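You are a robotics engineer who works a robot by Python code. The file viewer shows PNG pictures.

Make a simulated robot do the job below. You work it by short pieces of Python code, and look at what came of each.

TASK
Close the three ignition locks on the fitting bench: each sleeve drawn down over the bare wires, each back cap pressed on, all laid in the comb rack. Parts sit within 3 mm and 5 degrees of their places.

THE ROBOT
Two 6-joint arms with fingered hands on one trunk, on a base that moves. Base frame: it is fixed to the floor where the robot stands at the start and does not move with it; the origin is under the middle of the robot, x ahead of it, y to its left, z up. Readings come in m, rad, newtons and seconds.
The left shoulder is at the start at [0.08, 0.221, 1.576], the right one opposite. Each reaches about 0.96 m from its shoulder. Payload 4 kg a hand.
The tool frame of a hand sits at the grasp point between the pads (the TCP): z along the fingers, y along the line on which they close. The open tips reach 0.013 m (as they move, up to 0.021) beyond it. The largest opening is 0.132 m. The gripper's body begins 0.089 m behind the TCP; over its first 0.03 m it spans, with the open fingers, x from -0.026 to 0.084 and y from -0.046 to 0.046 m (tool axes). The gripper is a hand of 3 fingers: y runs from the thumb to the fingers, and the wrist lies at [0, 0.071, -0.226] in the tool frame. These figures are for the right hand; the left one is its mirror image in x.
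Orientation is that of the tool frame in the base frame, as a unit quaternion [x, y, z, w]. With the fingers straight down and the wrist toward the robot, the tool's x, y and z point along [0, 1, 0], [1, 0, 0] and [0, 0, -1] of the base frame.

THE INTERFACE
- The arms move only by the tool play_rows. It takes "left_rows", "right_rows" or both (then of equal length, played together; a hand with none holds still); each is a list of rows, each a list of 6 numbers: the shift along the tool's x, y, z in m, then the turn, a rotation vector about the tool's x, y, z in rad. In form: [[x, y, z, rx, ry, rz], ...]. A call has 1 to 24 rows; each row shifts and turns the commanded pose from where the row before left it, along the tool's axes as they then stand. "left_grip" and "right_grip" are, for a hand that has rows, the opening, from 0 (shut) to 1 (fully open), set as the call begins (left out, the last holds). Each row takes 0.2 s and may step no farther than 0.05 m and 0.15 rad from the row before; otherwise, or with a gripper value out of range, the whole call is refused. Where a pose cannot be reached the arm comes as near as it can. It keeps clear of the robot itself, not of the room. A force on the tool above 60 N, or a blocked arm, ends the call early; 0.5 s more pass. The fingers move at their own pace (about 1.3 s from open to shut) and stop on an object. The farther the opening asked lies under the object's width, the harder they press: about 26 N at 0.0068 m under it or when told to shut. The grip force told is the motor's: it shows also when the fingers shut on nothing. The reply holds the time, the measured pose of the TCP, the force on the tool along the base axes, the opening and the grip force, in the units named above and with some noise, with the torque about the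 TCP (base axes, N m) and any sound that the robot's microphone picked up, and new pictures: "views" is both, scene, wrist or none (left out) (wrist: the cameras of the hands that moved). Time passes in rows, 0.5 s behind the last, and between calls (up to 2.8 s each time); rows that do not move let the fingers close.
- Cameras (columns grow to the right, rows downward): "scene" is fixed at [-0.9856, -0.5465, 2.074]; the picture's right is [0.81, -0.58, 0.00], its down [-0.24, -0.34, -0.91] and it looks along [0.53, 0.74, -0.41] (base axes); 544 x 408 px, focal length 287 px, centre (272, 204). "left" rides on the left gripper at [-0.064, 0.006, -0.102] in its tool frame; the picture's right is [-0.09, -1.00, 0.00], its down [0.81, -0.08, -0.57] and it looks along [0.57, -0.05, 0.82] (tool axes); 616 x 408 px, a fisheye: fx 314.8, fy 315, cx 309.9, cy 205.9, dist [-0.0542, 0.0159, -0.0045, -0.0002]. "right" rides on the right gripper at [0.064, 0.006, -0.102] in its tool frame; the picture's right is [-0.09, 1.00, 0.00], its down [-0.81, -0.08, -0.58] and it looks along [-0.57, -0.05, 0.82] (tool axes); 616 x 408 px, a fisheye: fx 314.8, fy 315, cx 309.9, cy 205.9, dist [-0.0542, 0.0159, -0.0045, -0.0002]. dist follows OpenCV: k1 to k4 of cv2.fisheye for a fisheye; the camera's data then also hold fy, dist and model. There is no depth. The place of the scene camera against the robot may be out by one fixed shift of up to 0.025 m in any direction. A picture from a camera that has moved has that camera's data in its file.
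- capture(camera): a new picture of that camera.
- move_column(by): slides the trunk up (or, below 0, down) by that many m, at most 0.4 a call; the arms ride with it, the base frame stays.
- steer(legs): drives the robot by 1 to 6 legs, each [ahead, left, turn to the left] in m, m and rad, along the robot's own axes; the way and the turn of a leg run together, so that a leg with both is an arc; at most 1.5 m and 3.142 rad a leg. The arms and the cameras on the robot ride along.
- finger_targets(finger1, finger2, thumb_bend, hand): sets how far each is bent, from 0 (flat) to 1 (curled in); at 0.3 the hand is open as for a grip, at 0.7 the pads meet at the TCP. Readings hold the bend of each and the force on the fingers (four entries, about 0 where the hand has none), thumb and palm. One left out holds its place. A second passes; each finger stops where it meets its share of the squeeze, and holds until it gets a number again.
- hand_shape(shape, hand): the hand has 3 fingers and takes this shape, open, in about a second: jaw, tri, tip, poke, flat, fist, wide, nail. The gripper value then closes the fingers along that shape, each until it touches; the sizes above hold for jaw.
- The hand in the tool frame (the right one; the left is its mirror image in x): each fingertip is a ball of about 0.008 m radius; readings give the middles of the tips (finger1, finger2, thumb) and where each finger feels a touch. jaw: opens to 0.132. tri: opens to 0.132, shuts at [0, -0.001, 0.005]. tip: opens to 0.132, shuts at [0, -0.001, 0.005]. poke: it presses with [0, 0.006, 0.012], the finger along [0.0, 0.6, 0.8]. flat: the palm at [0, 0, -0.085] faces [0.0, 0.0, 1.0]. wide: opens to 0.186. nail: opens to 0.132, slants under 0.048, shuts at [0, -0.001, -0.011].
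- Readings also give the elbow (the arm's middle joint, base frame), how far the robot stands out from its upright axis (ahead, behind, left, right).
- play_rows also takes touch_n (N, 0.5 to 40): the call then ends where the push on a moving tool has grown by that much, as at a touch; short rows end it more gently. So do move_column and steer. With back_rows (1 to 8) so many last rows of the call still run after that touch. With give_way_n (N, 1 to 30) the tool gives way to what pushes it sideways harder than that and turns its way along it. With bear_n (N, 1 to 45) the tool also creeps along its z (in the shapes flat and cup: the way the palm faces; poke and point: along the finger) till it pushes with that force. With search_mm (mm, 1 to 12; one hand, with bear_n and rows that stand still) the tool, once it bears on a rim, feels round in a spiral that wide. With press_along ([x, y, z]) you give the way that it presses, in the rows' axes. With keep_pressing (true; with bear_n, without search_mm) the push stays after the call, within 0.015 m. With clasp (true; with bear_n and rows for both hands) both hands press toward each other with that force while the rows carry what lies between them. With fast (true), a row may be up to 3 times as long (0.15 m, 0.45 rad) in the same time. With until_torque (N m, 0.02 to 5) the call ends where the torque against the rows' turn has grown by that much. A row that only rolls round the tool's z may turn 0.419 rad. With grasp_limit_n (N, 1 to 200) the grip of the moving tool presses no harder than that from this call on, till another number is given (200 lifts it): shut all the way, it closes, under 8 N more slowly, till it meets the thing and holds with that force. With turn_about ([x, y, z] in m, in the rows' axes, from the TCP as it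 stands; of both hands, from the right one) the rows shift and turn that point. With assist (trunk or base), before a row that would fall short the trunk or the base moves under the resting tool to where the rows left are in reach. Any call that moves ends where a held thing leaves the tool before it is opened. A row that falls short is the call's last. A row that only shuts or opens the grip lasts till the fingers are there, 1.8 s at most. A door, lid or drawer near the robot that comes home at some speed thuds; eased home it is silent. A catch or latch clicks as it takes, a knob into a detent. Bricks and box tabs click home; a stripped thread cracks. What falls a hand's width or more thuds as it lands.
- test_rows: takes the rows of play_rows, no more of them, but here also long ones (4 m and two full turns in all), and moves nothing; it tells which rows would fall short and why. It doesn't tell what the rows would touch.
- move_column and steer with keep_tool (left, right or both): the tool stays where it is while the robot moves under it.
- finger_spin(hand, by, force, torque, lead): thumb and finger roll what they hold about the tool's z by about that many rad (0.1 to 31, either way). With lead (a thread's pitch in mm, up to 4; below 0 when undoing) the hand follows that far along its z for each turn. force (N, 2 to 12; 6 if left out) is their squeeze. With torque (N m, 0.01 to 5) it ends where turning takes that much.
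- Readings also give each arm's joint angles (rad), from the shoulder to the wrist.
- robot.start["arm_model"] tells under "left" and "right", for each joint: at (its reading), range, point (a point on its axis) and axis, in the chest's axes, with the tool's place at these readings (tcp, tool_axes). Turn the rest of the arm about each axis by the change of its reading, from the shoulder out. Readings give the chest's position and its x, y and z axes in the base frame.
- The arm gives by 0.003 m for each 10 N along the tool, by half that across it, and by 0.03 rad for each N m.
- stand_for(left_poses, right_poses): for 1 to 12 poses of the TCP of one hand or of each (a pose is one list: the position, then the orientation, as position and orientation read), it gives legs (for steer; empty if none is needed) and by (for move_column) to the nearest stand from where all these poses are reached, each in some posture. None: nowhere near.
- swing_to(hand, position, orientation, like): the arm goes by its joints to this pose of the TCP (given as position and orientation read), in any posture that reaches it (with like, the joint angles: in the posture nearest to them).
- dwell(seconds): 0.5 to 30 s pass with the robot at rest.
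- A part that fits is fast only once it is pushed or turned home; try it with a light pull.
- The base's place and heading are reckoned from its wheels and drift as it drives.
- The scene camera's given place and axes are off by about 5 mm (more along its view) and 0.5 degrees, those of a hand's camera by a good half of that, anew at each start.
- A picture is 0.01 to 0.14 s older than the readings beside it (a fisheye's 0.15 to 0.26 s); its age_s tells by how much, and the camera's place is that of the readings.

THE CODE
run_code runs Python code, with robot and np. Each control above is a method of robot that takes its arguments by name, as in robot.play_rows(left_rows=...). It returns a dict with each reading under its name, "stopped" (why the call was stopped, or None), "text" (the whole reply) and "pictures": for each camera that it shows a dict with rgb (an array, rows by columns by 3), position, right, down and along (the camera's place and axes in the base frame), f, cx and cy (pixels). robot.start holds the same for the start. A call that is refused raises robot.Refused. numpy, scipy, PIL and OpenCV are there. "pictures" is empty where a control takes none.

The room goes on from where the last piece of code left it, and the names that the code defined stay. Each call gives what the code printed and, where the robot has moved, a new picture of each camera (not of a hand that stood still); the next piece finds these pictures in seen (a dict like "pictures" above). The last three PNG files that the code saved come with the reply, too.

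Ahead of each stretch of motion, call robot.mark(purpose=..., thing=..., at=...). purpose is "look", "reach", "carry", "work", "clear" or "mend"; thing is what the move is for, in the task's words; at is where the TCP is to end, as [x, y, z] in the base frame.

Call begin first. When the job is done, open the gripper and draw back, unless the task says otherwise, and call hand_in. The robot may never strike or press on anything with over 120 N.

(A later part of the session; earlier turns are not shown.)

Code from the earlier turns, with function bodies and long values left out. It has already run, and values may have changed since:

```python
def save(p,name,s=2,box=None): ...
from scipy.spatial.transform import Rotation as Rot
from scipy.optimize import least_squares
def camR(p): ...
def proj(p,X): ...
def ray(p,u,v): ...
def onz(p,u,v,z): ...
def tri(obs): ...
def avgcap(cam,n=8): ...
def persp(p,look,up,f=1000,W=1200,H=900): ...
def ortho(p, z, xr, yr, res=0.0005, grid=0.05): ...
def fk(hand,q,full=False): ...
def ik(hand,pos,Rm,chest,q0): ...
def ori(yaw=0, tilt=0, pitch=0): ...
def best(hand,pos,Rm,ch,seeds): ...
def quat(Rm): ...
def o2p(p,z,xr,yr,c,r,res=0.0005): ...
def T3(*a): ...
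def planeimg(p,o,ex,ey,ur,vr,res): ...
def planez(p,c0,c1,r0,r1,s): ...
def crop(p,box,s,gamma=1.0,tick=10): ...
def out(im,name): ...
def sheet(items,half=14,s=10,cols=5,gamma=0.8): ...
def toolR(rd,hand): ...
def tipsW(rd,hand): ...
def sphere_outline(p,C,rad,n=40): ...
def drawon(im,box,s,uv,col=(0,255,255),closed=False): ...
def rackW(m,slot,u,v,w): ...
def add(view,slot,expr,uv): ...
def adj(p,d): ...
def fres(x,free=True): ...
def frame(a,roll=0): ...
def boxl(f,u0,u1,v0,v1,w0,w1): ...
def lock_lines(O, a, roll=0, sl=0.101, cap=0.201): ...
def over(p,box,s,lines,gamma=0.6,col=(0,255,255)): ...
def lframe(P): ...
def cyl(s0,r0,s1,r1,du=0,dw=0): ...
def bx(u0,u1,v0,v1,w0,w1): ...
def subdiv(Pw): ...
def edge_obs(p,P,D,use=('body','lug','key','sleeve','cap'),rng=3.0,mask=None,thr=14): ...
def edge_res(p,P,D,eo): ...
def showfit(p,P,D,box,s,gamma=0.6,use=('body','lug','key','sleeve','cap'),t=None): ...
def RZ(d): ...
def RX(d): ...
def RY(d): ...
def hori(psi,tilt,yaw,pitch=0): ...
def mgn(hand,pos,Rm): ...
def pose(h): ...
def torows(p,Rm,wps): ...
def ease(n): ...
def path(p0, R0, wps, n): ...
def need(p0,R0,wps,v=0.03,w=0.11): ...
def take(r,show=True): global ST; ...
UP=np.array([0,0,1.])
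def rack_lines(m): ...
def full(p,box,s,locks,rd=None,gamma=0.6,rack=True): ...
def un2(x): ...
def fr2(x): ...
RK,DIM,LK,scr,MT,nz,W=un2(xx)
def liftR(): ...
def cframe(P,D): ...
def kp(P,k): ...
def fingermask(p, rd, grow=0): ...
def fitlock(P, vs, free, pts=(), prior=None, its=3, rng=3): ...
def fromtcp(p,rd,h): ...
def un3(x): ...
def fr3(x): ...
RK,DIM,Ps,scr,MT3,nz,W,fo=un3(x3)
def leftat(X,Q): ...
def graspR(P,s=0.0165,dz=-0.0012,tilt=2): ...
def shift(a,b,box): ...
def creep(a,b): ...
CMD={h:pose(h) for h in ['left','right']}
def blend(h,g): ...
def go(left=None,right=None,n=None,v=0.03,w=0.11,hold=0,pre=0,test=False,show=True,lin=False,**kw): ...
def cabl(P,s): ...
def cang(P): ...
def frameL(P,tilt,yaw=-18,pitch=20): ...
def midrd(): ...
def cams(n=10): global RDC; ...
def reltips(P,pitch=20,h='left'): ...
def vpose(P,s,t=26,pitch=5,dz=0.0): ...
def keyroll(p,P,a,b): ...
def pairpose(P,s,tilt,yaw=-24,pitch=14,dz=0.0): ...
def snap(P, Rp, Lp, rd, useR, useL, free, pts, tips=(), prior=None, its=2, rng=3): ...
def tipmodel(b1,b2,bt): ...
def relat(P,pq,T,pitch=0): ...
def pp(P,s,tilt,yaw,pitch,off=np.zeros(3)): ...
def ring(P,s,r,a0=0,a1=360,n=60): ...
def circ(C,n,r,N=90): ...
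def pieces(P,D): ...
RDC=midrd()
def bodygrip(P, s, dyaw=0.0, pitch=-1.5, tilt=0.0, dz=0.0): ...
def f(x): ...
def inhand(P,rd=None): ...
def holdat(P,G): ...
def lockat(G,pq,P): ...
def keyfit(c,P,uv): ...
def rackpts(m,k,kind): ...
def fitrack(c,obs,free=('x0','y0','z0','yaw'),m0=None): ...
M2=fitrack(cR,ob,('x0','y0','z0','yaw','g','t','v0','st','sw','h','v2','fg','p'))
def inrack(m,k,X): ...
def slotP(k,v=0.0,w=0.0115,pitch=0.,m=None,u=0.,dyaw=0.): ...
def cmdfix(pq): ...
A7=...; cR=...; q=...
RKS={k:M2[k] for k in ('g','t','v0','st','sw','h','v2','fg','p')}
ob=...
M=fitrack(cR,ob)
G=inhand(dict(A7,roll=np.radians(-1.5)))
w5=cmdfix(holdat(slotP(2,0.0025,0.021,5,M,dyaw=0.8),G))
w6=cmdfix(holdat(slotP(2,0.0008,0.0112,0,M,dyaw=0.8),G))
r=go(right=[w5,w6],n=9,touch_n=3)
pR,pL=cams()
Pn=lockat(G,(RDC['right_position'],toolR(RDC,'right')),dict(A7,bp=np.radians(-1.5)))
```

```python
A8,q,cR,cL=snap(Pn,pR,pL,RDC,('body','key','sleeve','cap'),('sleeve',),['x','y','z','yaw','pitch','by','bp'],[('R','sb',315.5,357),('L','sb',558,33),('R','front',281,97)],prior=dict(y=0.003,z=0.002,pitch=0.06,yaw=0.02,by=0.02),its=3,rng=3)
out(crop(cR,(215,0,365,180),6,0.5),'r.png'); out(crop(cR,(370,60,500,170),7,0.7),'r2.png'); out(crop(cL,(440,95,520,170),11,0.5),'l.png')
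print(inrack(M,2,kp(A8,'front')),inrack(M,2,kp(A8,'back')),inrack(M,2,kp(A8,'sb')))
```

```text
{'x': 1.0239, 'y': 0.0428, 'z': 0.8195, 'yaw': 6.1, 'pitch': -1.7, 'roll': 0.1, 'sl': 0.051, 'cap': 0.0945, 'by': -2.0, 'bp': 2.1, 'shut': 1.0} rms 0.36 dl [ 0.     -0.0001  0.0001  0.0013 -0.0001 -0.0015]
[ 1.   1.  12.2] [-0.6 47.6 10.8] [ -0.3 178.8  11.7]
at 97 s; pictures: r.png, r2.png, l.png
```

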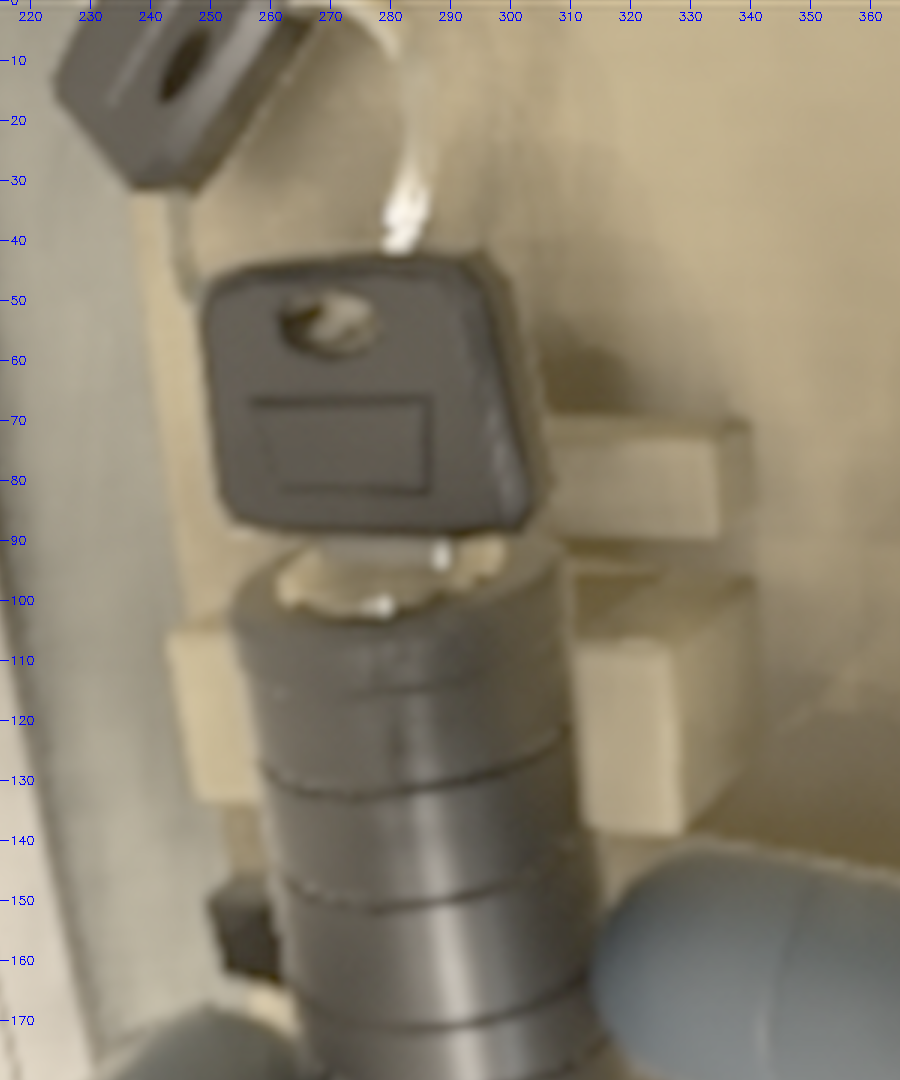

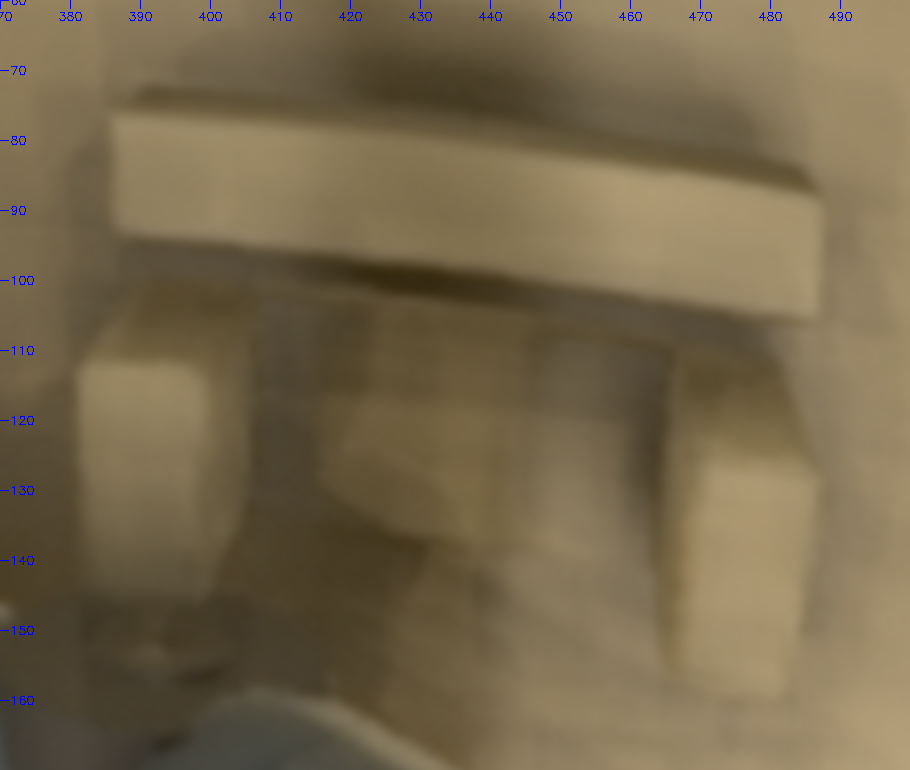

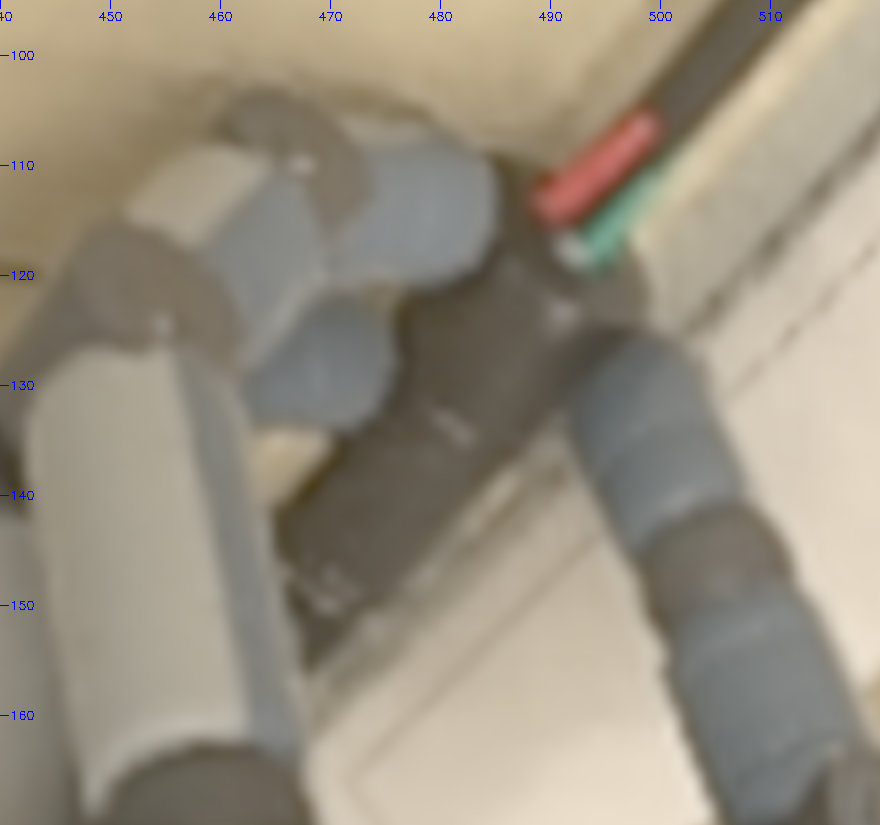

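```python
ob=[(2,'stop',[None,(334.5,73),None,(335,89.5)]),(1,'stop',[(386,76),(487.3,88.3),(386.5,93),(487,105.5)]),
    (2,'post',[(243,105.5),None,(310.5,107.5),(326.3,106.5)]),(1,'post',[(381,111.5),(399,112),(470.5,124.5),(487,126.5)])]
M=fitrack(cR,ob,('x0','y0','z0'))
print(inrack(M,2,kp(A8,'front')),inrack(M,2,kp(A8,'back')),inrack(M,2,kp(A8,'sb')),[inrack(M,2,X) for X in tipsW(q,'right')])
print(keyfit(cR,A8,[(256.5,67),(286.5,66.5),(261,81.7),(286.3,82)]))
RKo=RK; RK=M
out(full(cR,(215,0,365,240),4.4,[A8],q,gamma=0.5),'r.png'); RK=RKo
```

```text
{'x0': np.float64(-1.52), 'y0': np.float64(0.02), 'z0': np.float64(1.28)} rms 0.78
[ 1.9  1.9 11.9] [ 0.3 48.5 10.5] [  0.4 179.7  11.4] [array([-17.5,  26.5,  11.2]), array([-18.5,  50.4,   8.1]), array([14.7, 38.5, 20.7])]
(np.float64(4.346509820075626), array([ 0.4,  1.6, -0.5, -1. ,  0.8,  0.9, -0.7, -1.4,  0.2, -0.3]))
at 97 s; pictures: r.png
```

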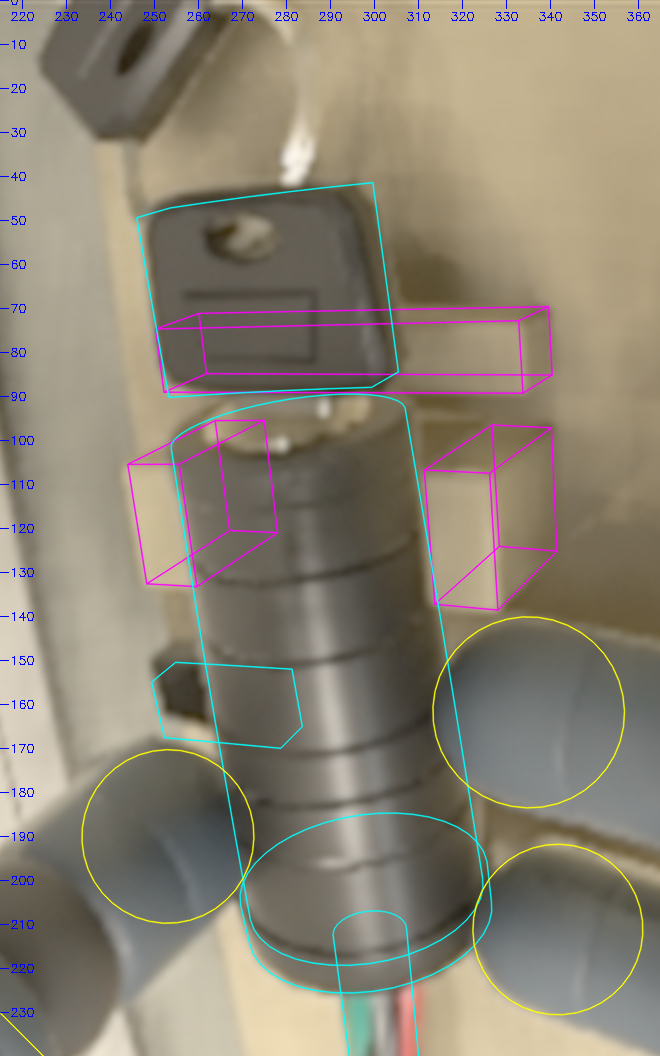

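```python
pR,pL=cams(30)
cR=fromtcp(pR,q,'right'); cL=fromtcp(pL,q,'left')
def along_ray(P,c,dz):
    # raise the front along its line of sight, back fixed
    f=kp(P,'front'); b=kp(P,'back'); d=np.array(c['position'])-f; f2=f+d*dz/d[2]; a=b-f2; a/=np.linalg.norm(a)
    return dict(P,x=f2[0],y=f2[1],z=f2[2],yaw=np.arctan2(-a[0],a[1]),pitch=np.arcsin(a[2]),by=0.,bp=-np.arcsin(a[2]))
ims=[];imr=[]
for dz in (0,0.0045):
    P=along_ray(A8,cR,dz); print(np.degrees([P['yaw'],P['pitch']]),inrack(M,2,kp(P,'front')),keyfit(cR,P,[(256.5,67),(286.5,66.5),(261,81.7),(286.3,82)]))
    ims.append(full(cL,(450,100,510,170),10,[P],None,gamma=0.5,rack=False))
    t=full(cR,(235,30,335,240),4.8,[P],None,gamma=0.5,rack=False)
    for s,rr in [(0,0.0097),(0.0097,0.0099),(0.017,0.0101),(0.026,0.0103),(0.0448,0.012)]: drawon(t,(235,30,335,240),4.8,proj(cR,ring(P,s,rr,40,200)),(255,255,0))
    imr.append(t)
out(np.hstack(ims),'l.png'); out(np.hstack(imr),'r.png')
```

```text
[ 6.0937 -1.7232] [ 1.9  1.9 11.9] (np.float64(4.346511116021175), array([ 0.4,  1.6, -0.5, -1. ,  0.8,  0.9, -0.7, -1.4,  0.2, -0.3]))
[ 2.8926 -7.0431] [-0.7  0.7 16.4] (np.float64(0.5075960087308525), array([-0.1,  0.4, -0. , -0.3,  0.5,  0.2, -0.3, -0.3,  0. , -0.3]))
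at 97 s; pictures: l.png, r.png
```

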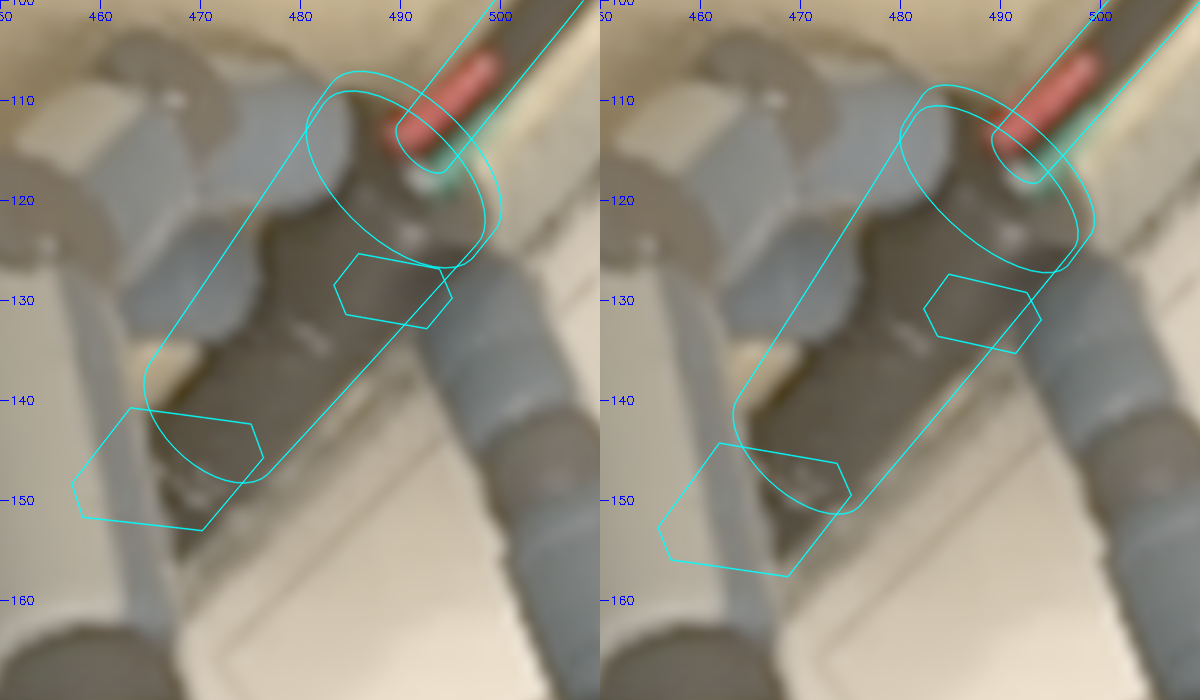

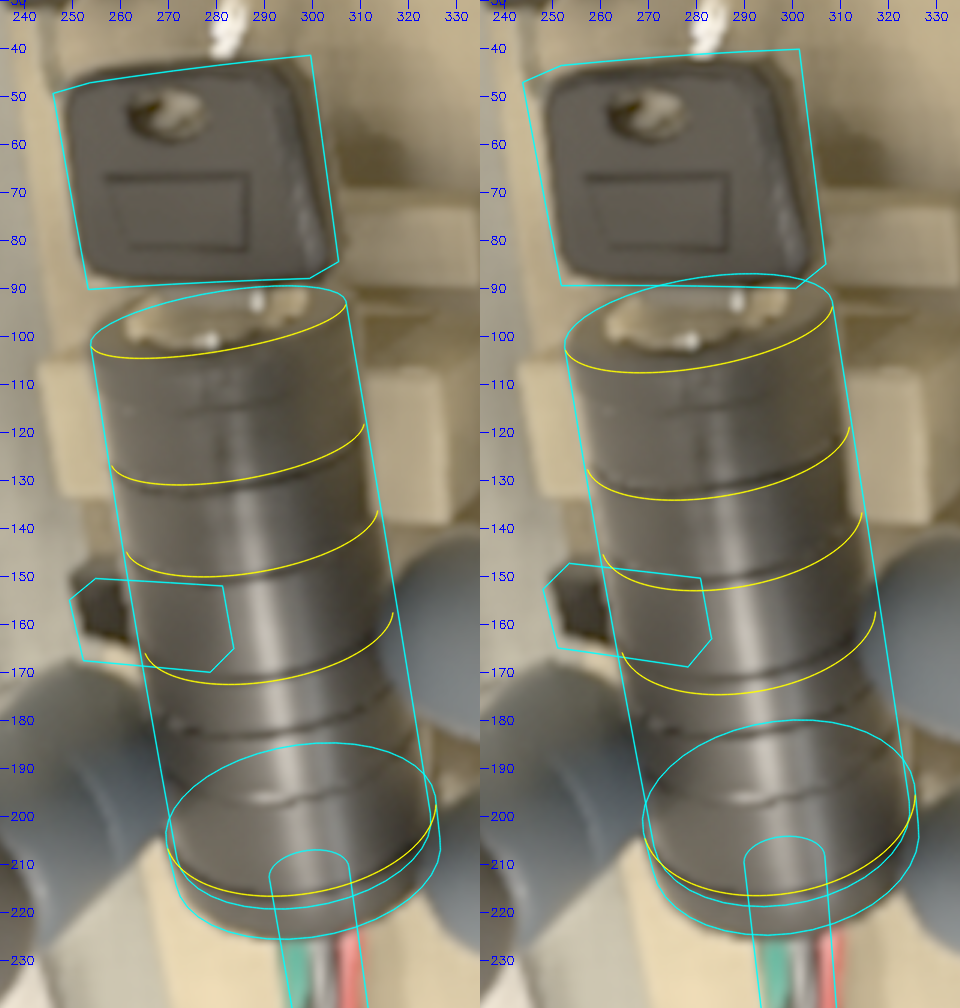

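```python
DIM.update(rf=0.0094)
A9=along_ray(A8,cR,0.004); G=inhand(A9,q)
p0,Q0=CMD['right']; vdir=RZ(np.degrees(M['yaw']))@np.array([0,1,0.]); udir=RZ(np.degrees(M['yaw']))@np.array([1,0,0.])
piv=lframe(A9)[0]+lframe(A9)[1][:,1]*0.042
def turn(pq,axis,deg,piv,shift=np.zeros(3)):
    Rr=Rot.from_rotvec(np.array(axis)*np.radians(deg)).as_matrix(); return piv+Rr@(pq[0]-piv)+shift,Rr@pq[1]
ws=[turn((p0,Q0),udir,0,piv,vdir*0.0015+UP*0.0003),turn((p0,Q0),udir,0.5,piv,vdir*0.003+UP*0.0005),turn((p0,Q0),udir,2.5,piv,vdir*0.003+UP*0.0005),turn((p0,Q0),udir,4.5,piv,vdir*0.003+UP*0.0005),turn((p0,Q0),udir,5,piv,vdir*0.002+UP*0.0005),turn((p0,Q0),udir,5,piv,vdir*0.001+UP*0.0005)]
robot.mark(purpose='carry',thing='first ignition lock into the comb rack',at=ws[-1][0].tolist())
r=go(right=ws,lin=True,n=6)
print(r['right_touch'])
pR,pL=cams(20)
out(crop(pR,(215,0,505,240),4,0.55),'r.png'); out(crop(pL,(440,95,520,170),11,0.5),'l.png')
```

```text
t 98.3 stopped: None ["right joints allow a turn about the tool's z of: [5.76, 0.0]"]
  left [0.8002, 0.1603, 0.9599] F [0.1, 0.5, 0.2] T [0.0, -0.01, 0.01] gap 0.0368 grip 0.1 ff [0.1, 0.0, 0.1, 0.0, 0.0, 0.0] bend [0.59, 0.59, 0.59]
  right [1.0108, 0.0794, 0.8235] F [0.7, -1.0, -1.0] T [0.0, 0.01, -0.01] gap 0.0217 grip 5.8 ff [2.8, 2.9, 0.0, 0.0, 5.5, 0.1] bend [0.69, 0.69, 0.64]
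  err right [-0.   0.7 -0.5] [-0.43  0.13  0.05]
[[0.0122, 0.0048, 0.0045], [-0.0105, 0.0067, 0.0039], [-0.0005, -0.0173, 0.0073]]
at 98 s; pictures: scene, right, r.png, l.png
```

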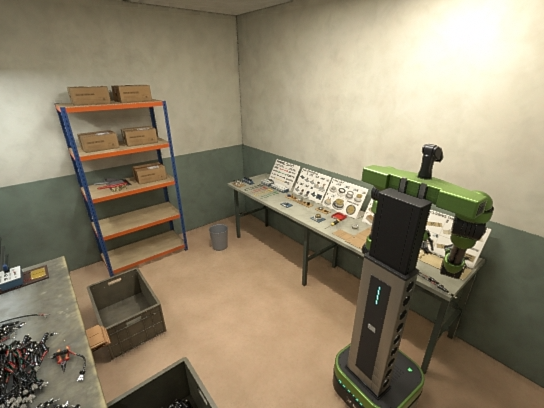

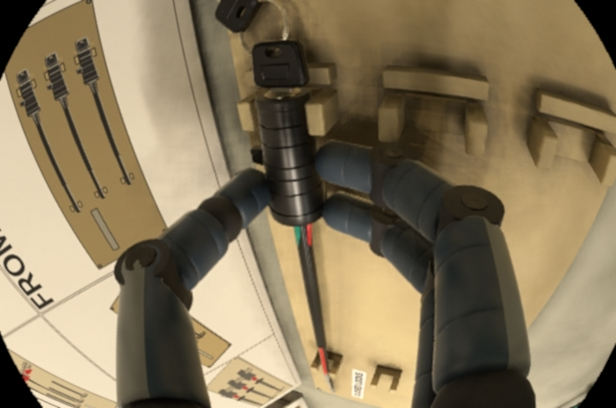

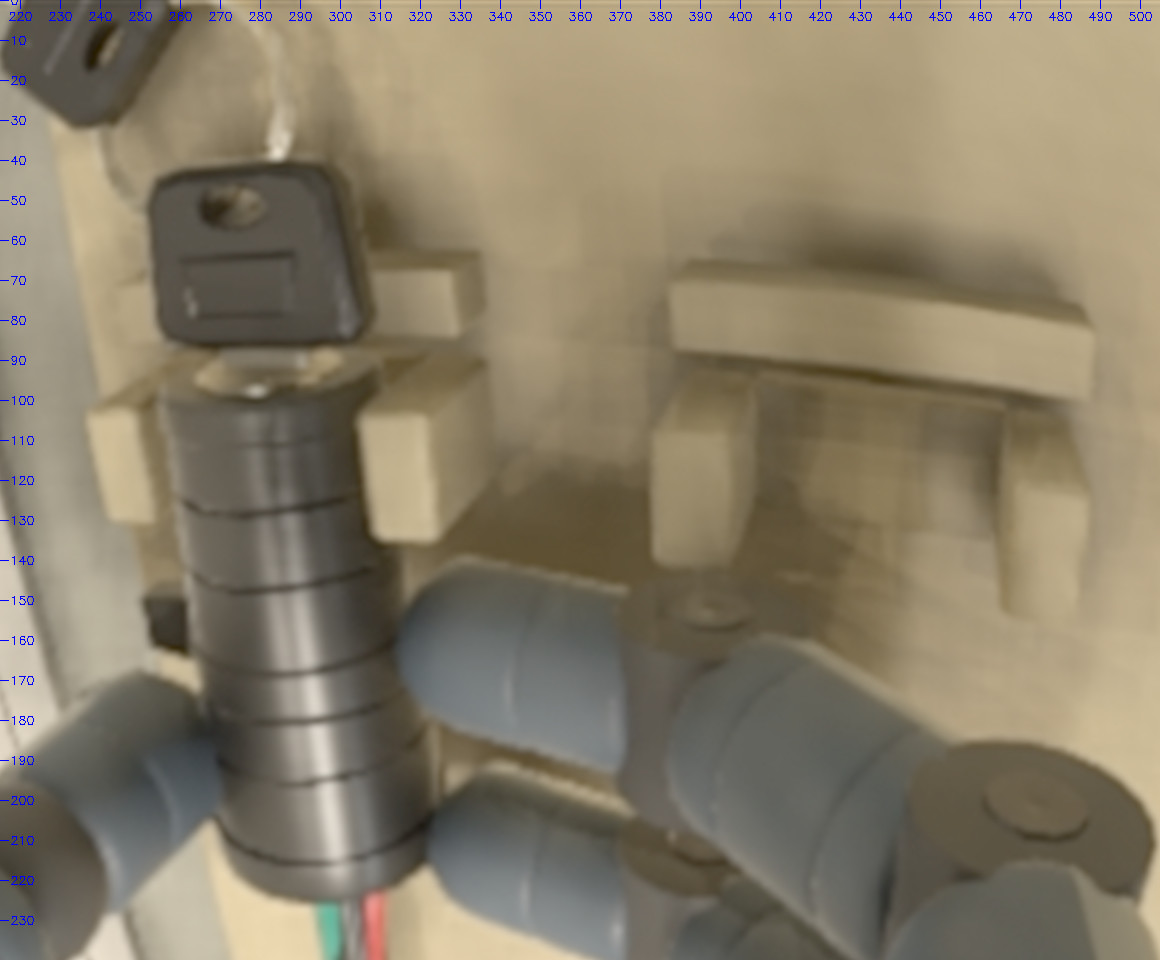

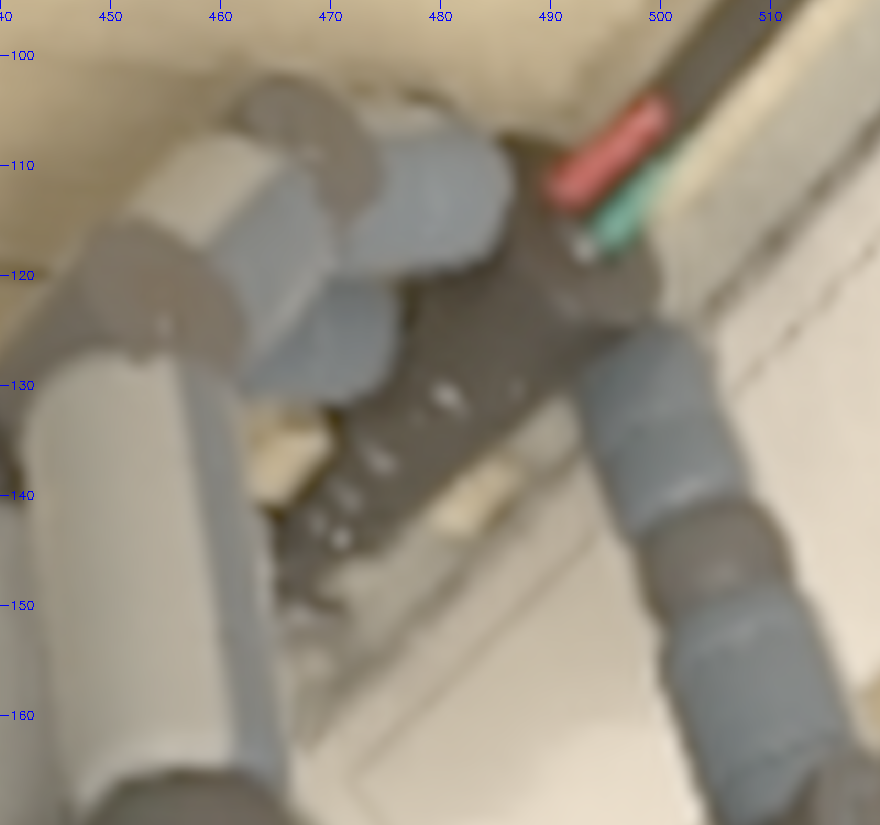

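```python
KP=np.array([[.00563,-.0124,.0025],[-.00563,-.0124,.0025],[.00464,-.007,.0025],[-.00464,-.007,.0025]])
def fit2(P,c,rd,keyuv,free=('x','y','z','yaw','pitch','roll'),prior=None,use=('body','cap'),its=3):
    P=dict(P); P0=dict(P); prior=prior or {}; m=fingermask(c,rd) if rd is not None else None
    for it in range(its+1):
        eo=edge_obs(c,P,DIM,use=use,mask=m,rng=3 if it<its else 2) if it else []
        def f(x):
            Q=dict(P); Q.update(zip(free,x)); O,Rm=lframe(Q); d=proj(c,O+KP@Rm.T)-np.array(keyuv); mm=d.mean(0)
            return np.r_[edge_res(c,Q,DIM,eo)*0.5 if it else [],(d-mm).ravel()*3,mm*2,[(Q[k]-P0[k])/prior.get(k,0.05 if k in('yaw','pitch','roll') else 0.003) for k in free]]
        s=least_squares(f,[P[k] for k in free],loss='soft_l1',x_scale=1e-3); P.update(zip(free,s.x))
    print({k:(round(float(np.degrees(P[k])),1) if k in('yaw','pitch','roll','by','bp') else round(float(P[k]),4)) for k in free},'rms %.2f'%np.std(s.fun)); return P
ob=[(2,'stop',[(245,71),(329.7,67.3),None,(330.3,84)]),(1,'stop',[(382.5,70.5),(488,82.5),(383,88),(487.3,100)]),
    (2,'post',[(237,103),(250,102.3),(304.5,104),(321,103.3)]),(1,'post',[(378,108),(396,108.5),(469,120.5),(486.5,122.5)])]
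M=fitrack(pR,ob,('x0','y0','z0'))
Pn=lockat(G,(RDC['right_position'],toolR(RDC,'right')),A9)
A10=fit2(Pn,pR,RDC,[(260,64.5),(289,63.7),(263.5,79),(288.3,78.7)])
print(inrack(M,2,kp(A10,'front')),inrack(M,2,kp(A10,'back')),[inrack(M,2,X) for X in tipsW(RDC,'right')])
RKo=RK; RK=M
out(full(pR,(215,0,365,240),4.4,[A10],RDC,gamma=0.5),'r.png'); out(full(pL,(450,100,510,170),10,[A10],None,gamma=0.5),'l.png'); RK=RKo
```

```text
{'x0': np.float64(-0.76), 'y0': np.float64(-1.1), 'z0': np.float64(0.41)} rms 0.88
{'x': 1.0212, 'y': 0.0423, 'z': 0.8196, 'yaw': 3.3, 'pitch': 0.2, 'roll': -0.9} rms 0.44
[-1.6  2.8 12.8] [-0.9 49.4 12.9] [array([-18.2,  28.7,  10.9]), array([-19.1,  52.8,   9.8]), array([14. , 40. , 21.3])]
at 98 s; pictures: r.png, l.png
```

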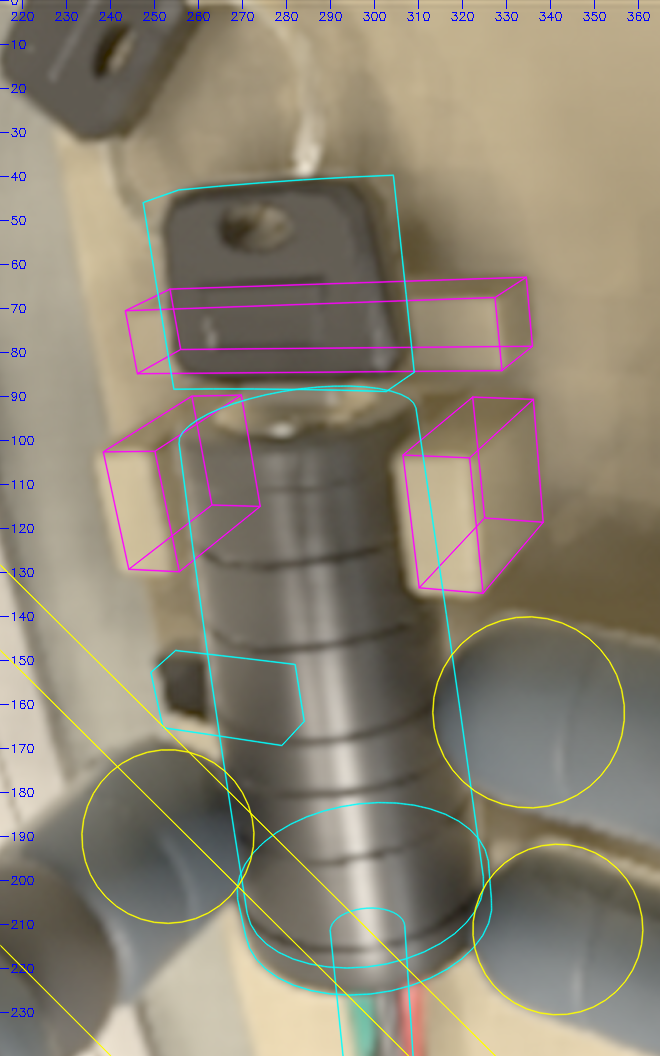

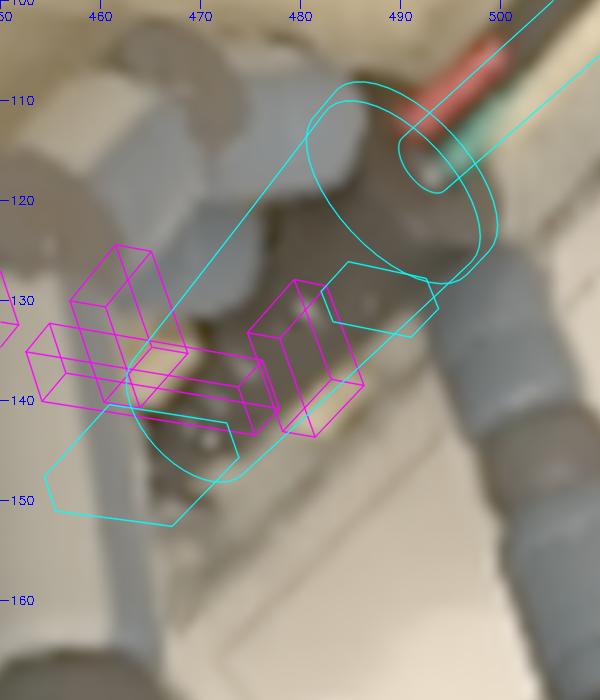

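```python
p0,Q0=CMD['right']
ws=[(p0-vdir*0.001*(i+1)-UP*0.0004*min(i+1,2)+udir*0.0002*min(i+1,2),Q0) for i in range(3)]
r=go(right=ws,lin=True,n=3,hold=2,touch_n=2.5)
print(r['right_touch'])
pR,pL=cams(20)
out(crop(pR,(215,0,505,240),4,0.55),'r.png')
```

```text
t 99.6 stopped: stopped in row 4 (right hand): the force on the tool changed by as much as was asked; the commanded pose now lies on the row's line, as far along as the tool got ["right joints allow a turn about the tool's z of: [5.76, 0.0]", "stopped in row 4 (right hand): the force on the tool changed by as much as was asked; the commanded pose now lies on the row's line, as far along as the tool got"]
  left [0.8003, 0.1603, 0.9598] F [-0.5, 0.3, -0.1] T [-0.01, 0.03, 0.01] gap 0.0368 grip 0.1 ff [0.1, 0.0, 0.0, 0.0, 0.0, 0.0] bend [0.59, 0.59, 0.59]
  right [1.0107, 0.0779, 0.8232] F [0.0, 1.6, 1.1] T [0.0, -0.02, 0.02] gap 0.0212 grip 5.7 ff [2.6, 3.2, 0.1, 0.0, 5.9, 0.0] bend [0.69, 0.69, 0.64]
  err right [-0.7  2.   0.1] [-0.26  0.18  0.06]
[[0.0117, 0.005, 0.0042], [-0.0128, 0.0066, 0.0041], [-0.0001, -0.0175, 0.0071]]
at 100 s; pictures: scene, r.png
```

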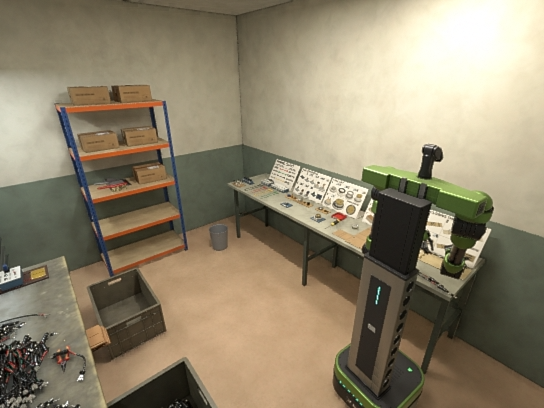

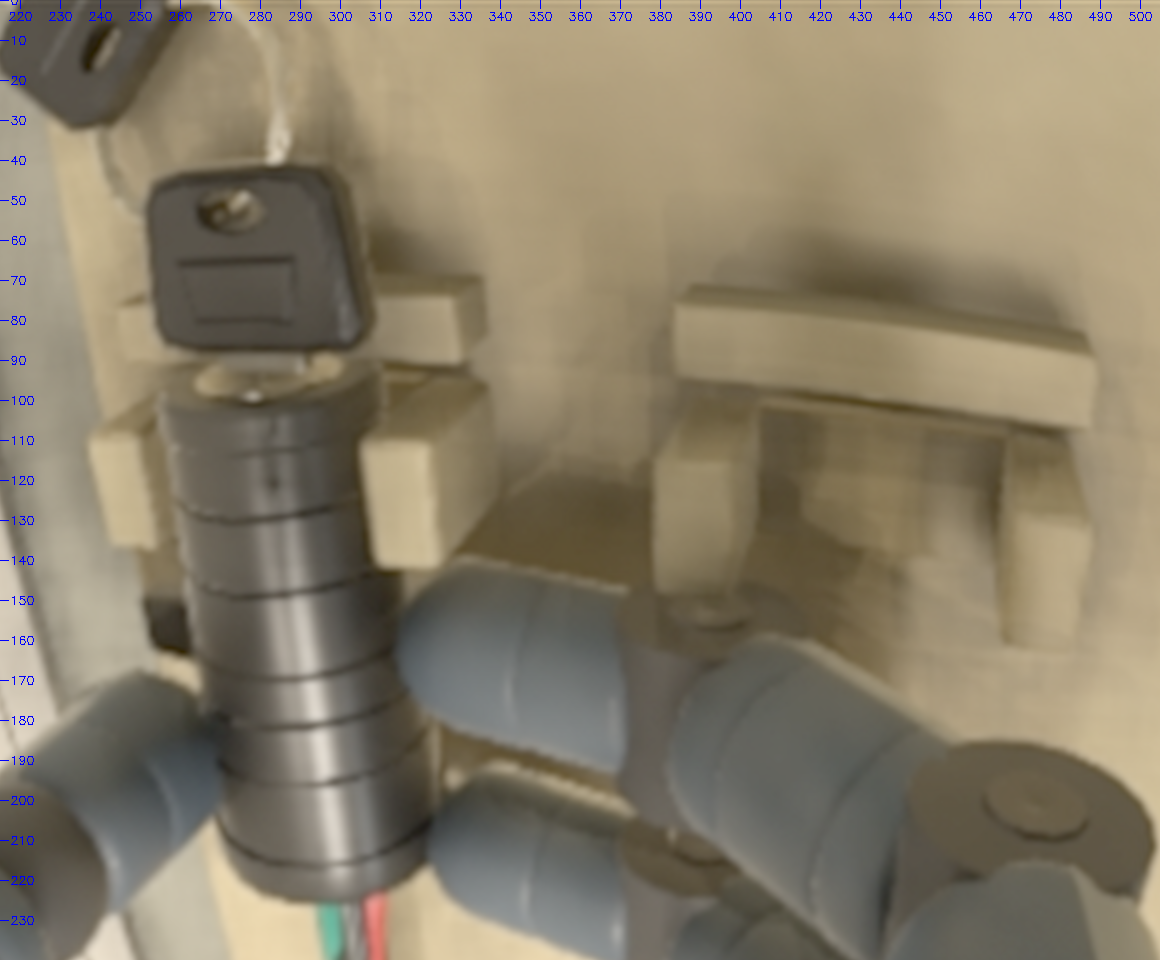

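```python
p0,Q0=CMD['right']
up=np.array([-0.25,0.08,1.0]); tg=p0+up*0.045
robot.mark(purpose='clear',thing='first ignition lock in the comb rack',at=tg.tolist())
r=take(robot.finger_targets(finger1=0.662,finger2=0.658,thumb_bend=0.595,hand='right'))
print(r['right_touch'],r['right_fingertips'])
pR,pL=cams(10)
out(crop(pR,(215,0,505,240),4,0.55),'r.png')
```

```text
t 101.0 stopped: None []
  left [0.8, 0.1602, 0.96] F [0.0, 0.1, 0.6] T [0.02, 0.01, -0.01] gap 0.0368 grip 0.2 ff [0.0, 0.1, 0.0, 0.1, 0.0, 0.0] bend [0.59, 0.59, 0.59]
  right [1.0108, 0.0774, 0.8237] F [0.4, -0.6, 0.5] T [0.05, 0.06, 0.0] gap 0.028 grip 0.5 ff [0.9, 0.0, 0.1, 0.0, 0.0, 0.1] bend [0.67, 0.65, 0.59]
[[0.0162, 0.0116, 0.0142], None, None] [[0.0119, 0.0142, 0.0048], [-0.0115, 0.0163, 0.0056], [-0.0001, -0.0274, 0.0052]]
at 101 s; pictures: scene, right, r.png
```

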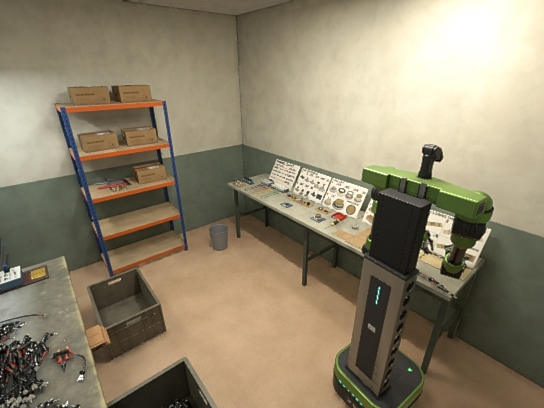

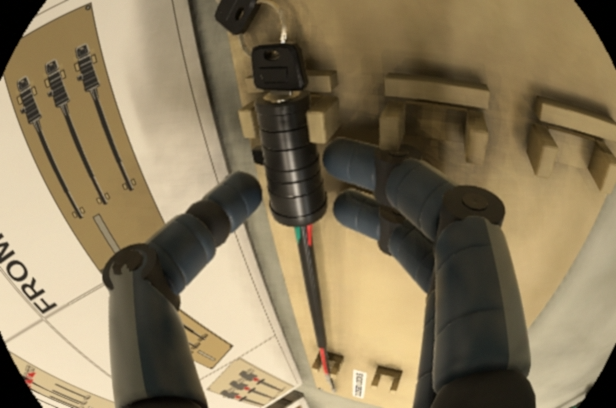

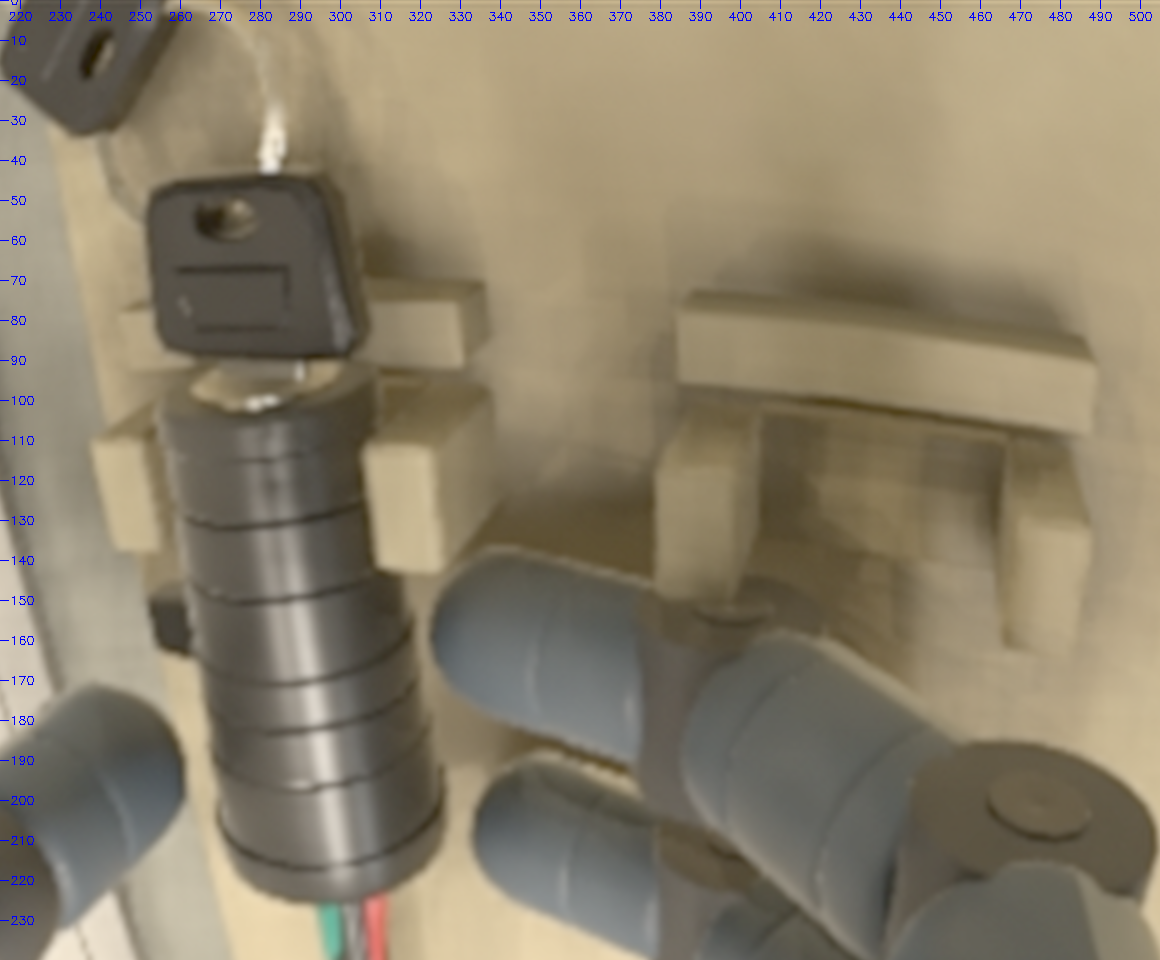

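```python
LK['A']=slotP(2,m=M)
C0=dict(LK['C'],by=0.,bp=0.)
gC=bodygrip(C0,0.0163,0,-1.5,1.5,-0.0008); print(gC[0],mgn('right',*gC))
hov=(gC[0]+UP*0.04,gC[1])
w1=(p0+up*0.03,Q0); w2=(np.array([0.93,0.055,0.895]),hori(3,3,0,12)); w3=(gC[0]+[0.04,0.005,0.07],hori(-2,1.5,0,2))
robot.mark(purpose='clear',thing='first ignition lock in the comb rack',at=w1[0].tolist())
r=go(right=[w1],n=4,show=False)
robot.mark(purpose='reach',thing='second ignition lock',at=gC[0].tolist())
r=go(right=[w2,w3,hov],n=13,right_grip=0.21)
pR,pL=cams()
B0=dict(LK['B'])
out(full(pR,(0,0,616,408),2,[C0,B0],None,gamma=0.7),'r.png'); out(full(pL,(0,0,616,408),2,[C0,B0,LK['A']],None,gamma=0.7),'l.png')
```

```text
[ 0.6895 -0.0139  0.8174] 0.4541070008881025
t 105.5 stopped: None ["right joints allow a turn about the tool's z of: [1.222, -0.175]"]
  left [0.8003, 0.1599, 0.9599] F [-0.4, 0.5, -1.0] T [-0.03, -0.02, 0.02] gap 0.0368 grip 0.1 ff [0.1, 0.1, 0.0, 0.1, 0.0, 0.0] bend [0.59, 0.59, 0.59]
  right [0.6888, -0.0143, 0.8578] F [0.0, 0.1, 0.9] T [-0.01, 0.05, -0.01] gap 0.0272 grip 0.1 ff [0.0, 0.0, 0.1, 0.0, 0.0, 0.1] bend [0.62, 0.61, 0.62]
  err right [-0.7 -0.4  0.4] [ 0.06 -0.15 -0.17]
at 106 s; pictures: scene, right, r.png, l.png
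```

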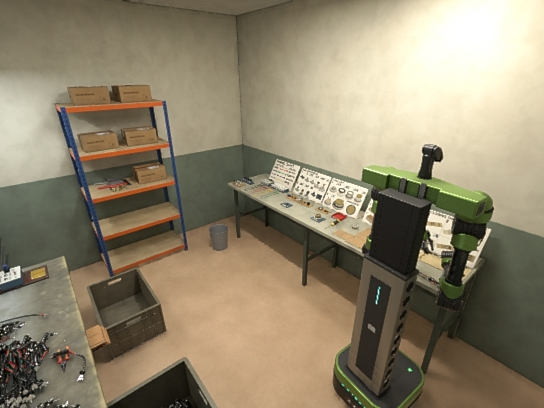

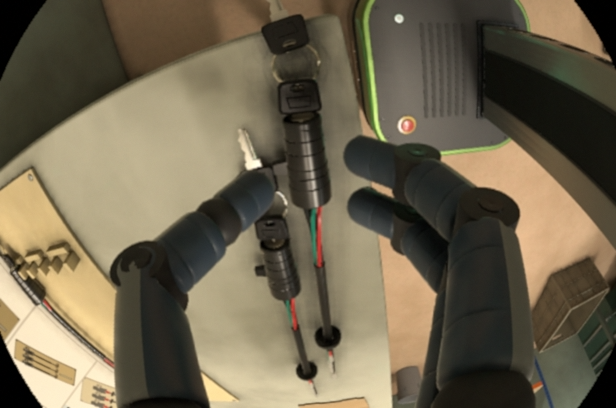

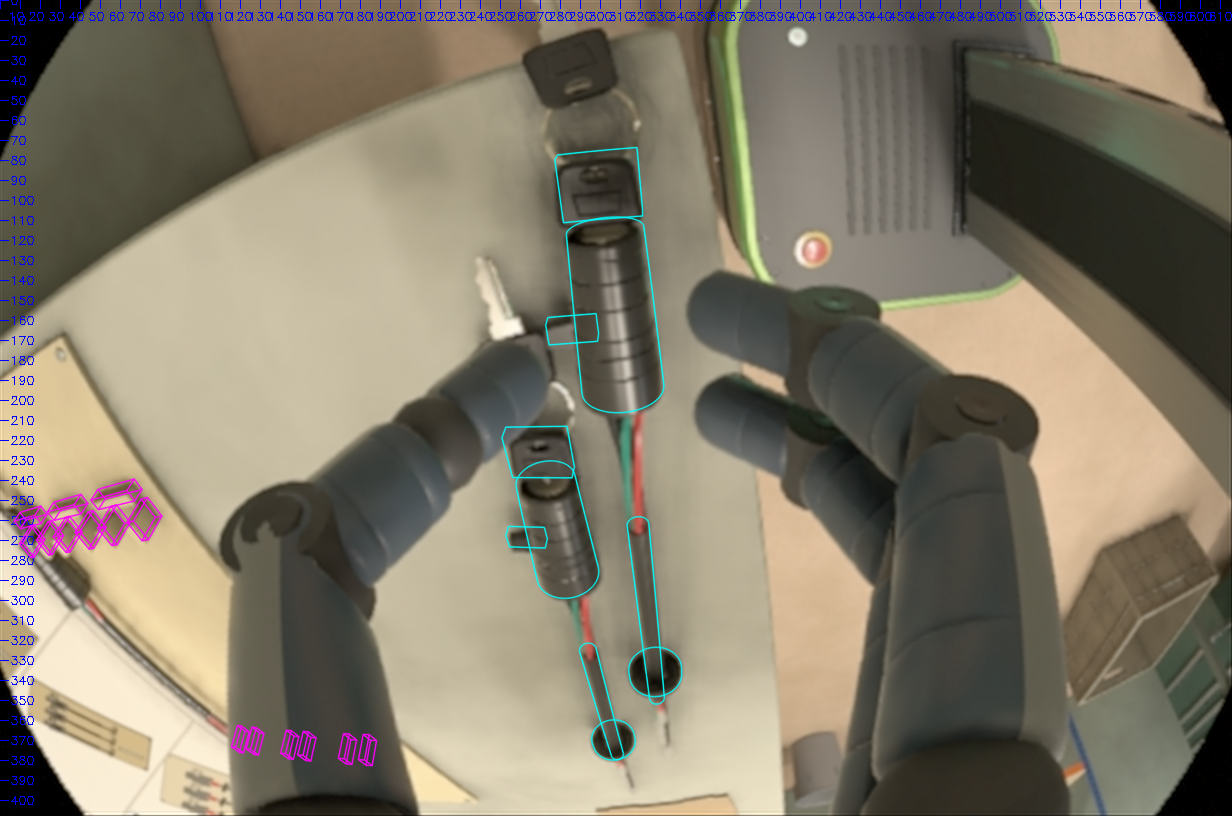

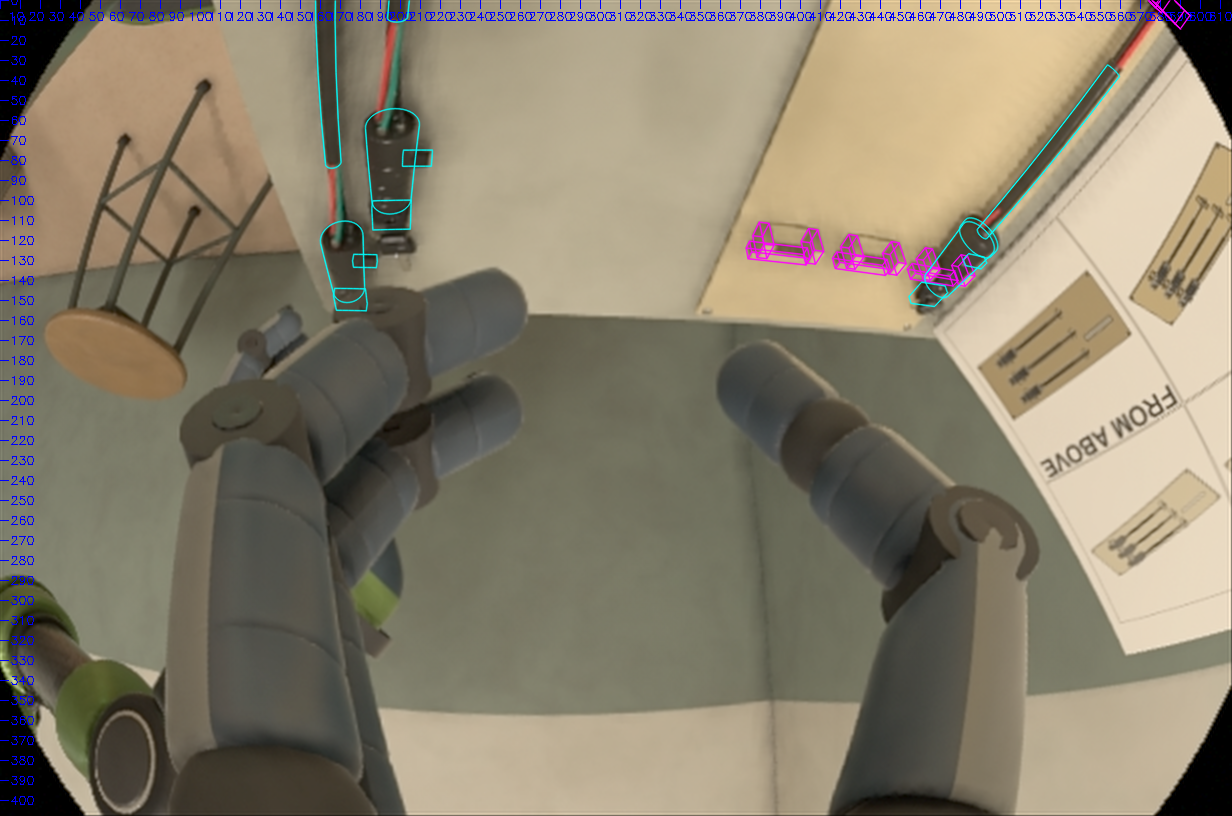

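```python
mk=fingermask(pR,RDC)
C1=fitlock(C0,[(pR,('body','lug','sleeve','cap'),mk)],['x','y','yaw','sl','cap'])
B1=fitlock(dict(B0),[(pR,('body','lug','sleeve','cap'),mk)],['x','y','yaw','sl','cap'])
O,Rm=lframe(dict(C1,roll=0))
for nm,uv,z in [('key tip',(240,129),0.805),('blade base L',(246,169),0.806),('blade base R',(261,166),0.806),('head R',(272,168),0.808),('head RB',(276,189),0.808)]:
    print(nm,((onz(pR,*uv,z)-O)@Rm*1000).round(1))
out(full(pR,(220,60,360,260),5,[C1],None,gamma=0.5,rack=False),'r.png')
```

```text
{'x': 0.6897, 'y': -0.0287, 'z': 0.8131, 'yaw': -3.6, 'pitch': 0.3, 'roll': -3.5, 'sl': 0.0978, 'cap': 0.2004, 'cu': -0.0005, 'cw': -0.0012, 'by': 0.0, 'bp': 0.0} rms 0.49 [197]
{'x': 0.7205, 'y': 0.0488, 'z': 0.8132, 'yaw': -4.4, 'pitch': -0.2, 'roll': -7.0, 'sl': 0.0969, 'cap': 0.1995, 'cu': -0.0003, 'cw': 0.0002, 'by': 0.3, 'bp': 0.0} rms 0.46 [154]
key tip [32.8  4.9 -8.1]
blade base L [34.2 28.9 -7.3]
blade base R [25.4 28.1 -7.3]
head R [19.2 29.1 -5.3]
head RB [19.2 43.  -5.3]
at 106 s; pictures: r.png
```

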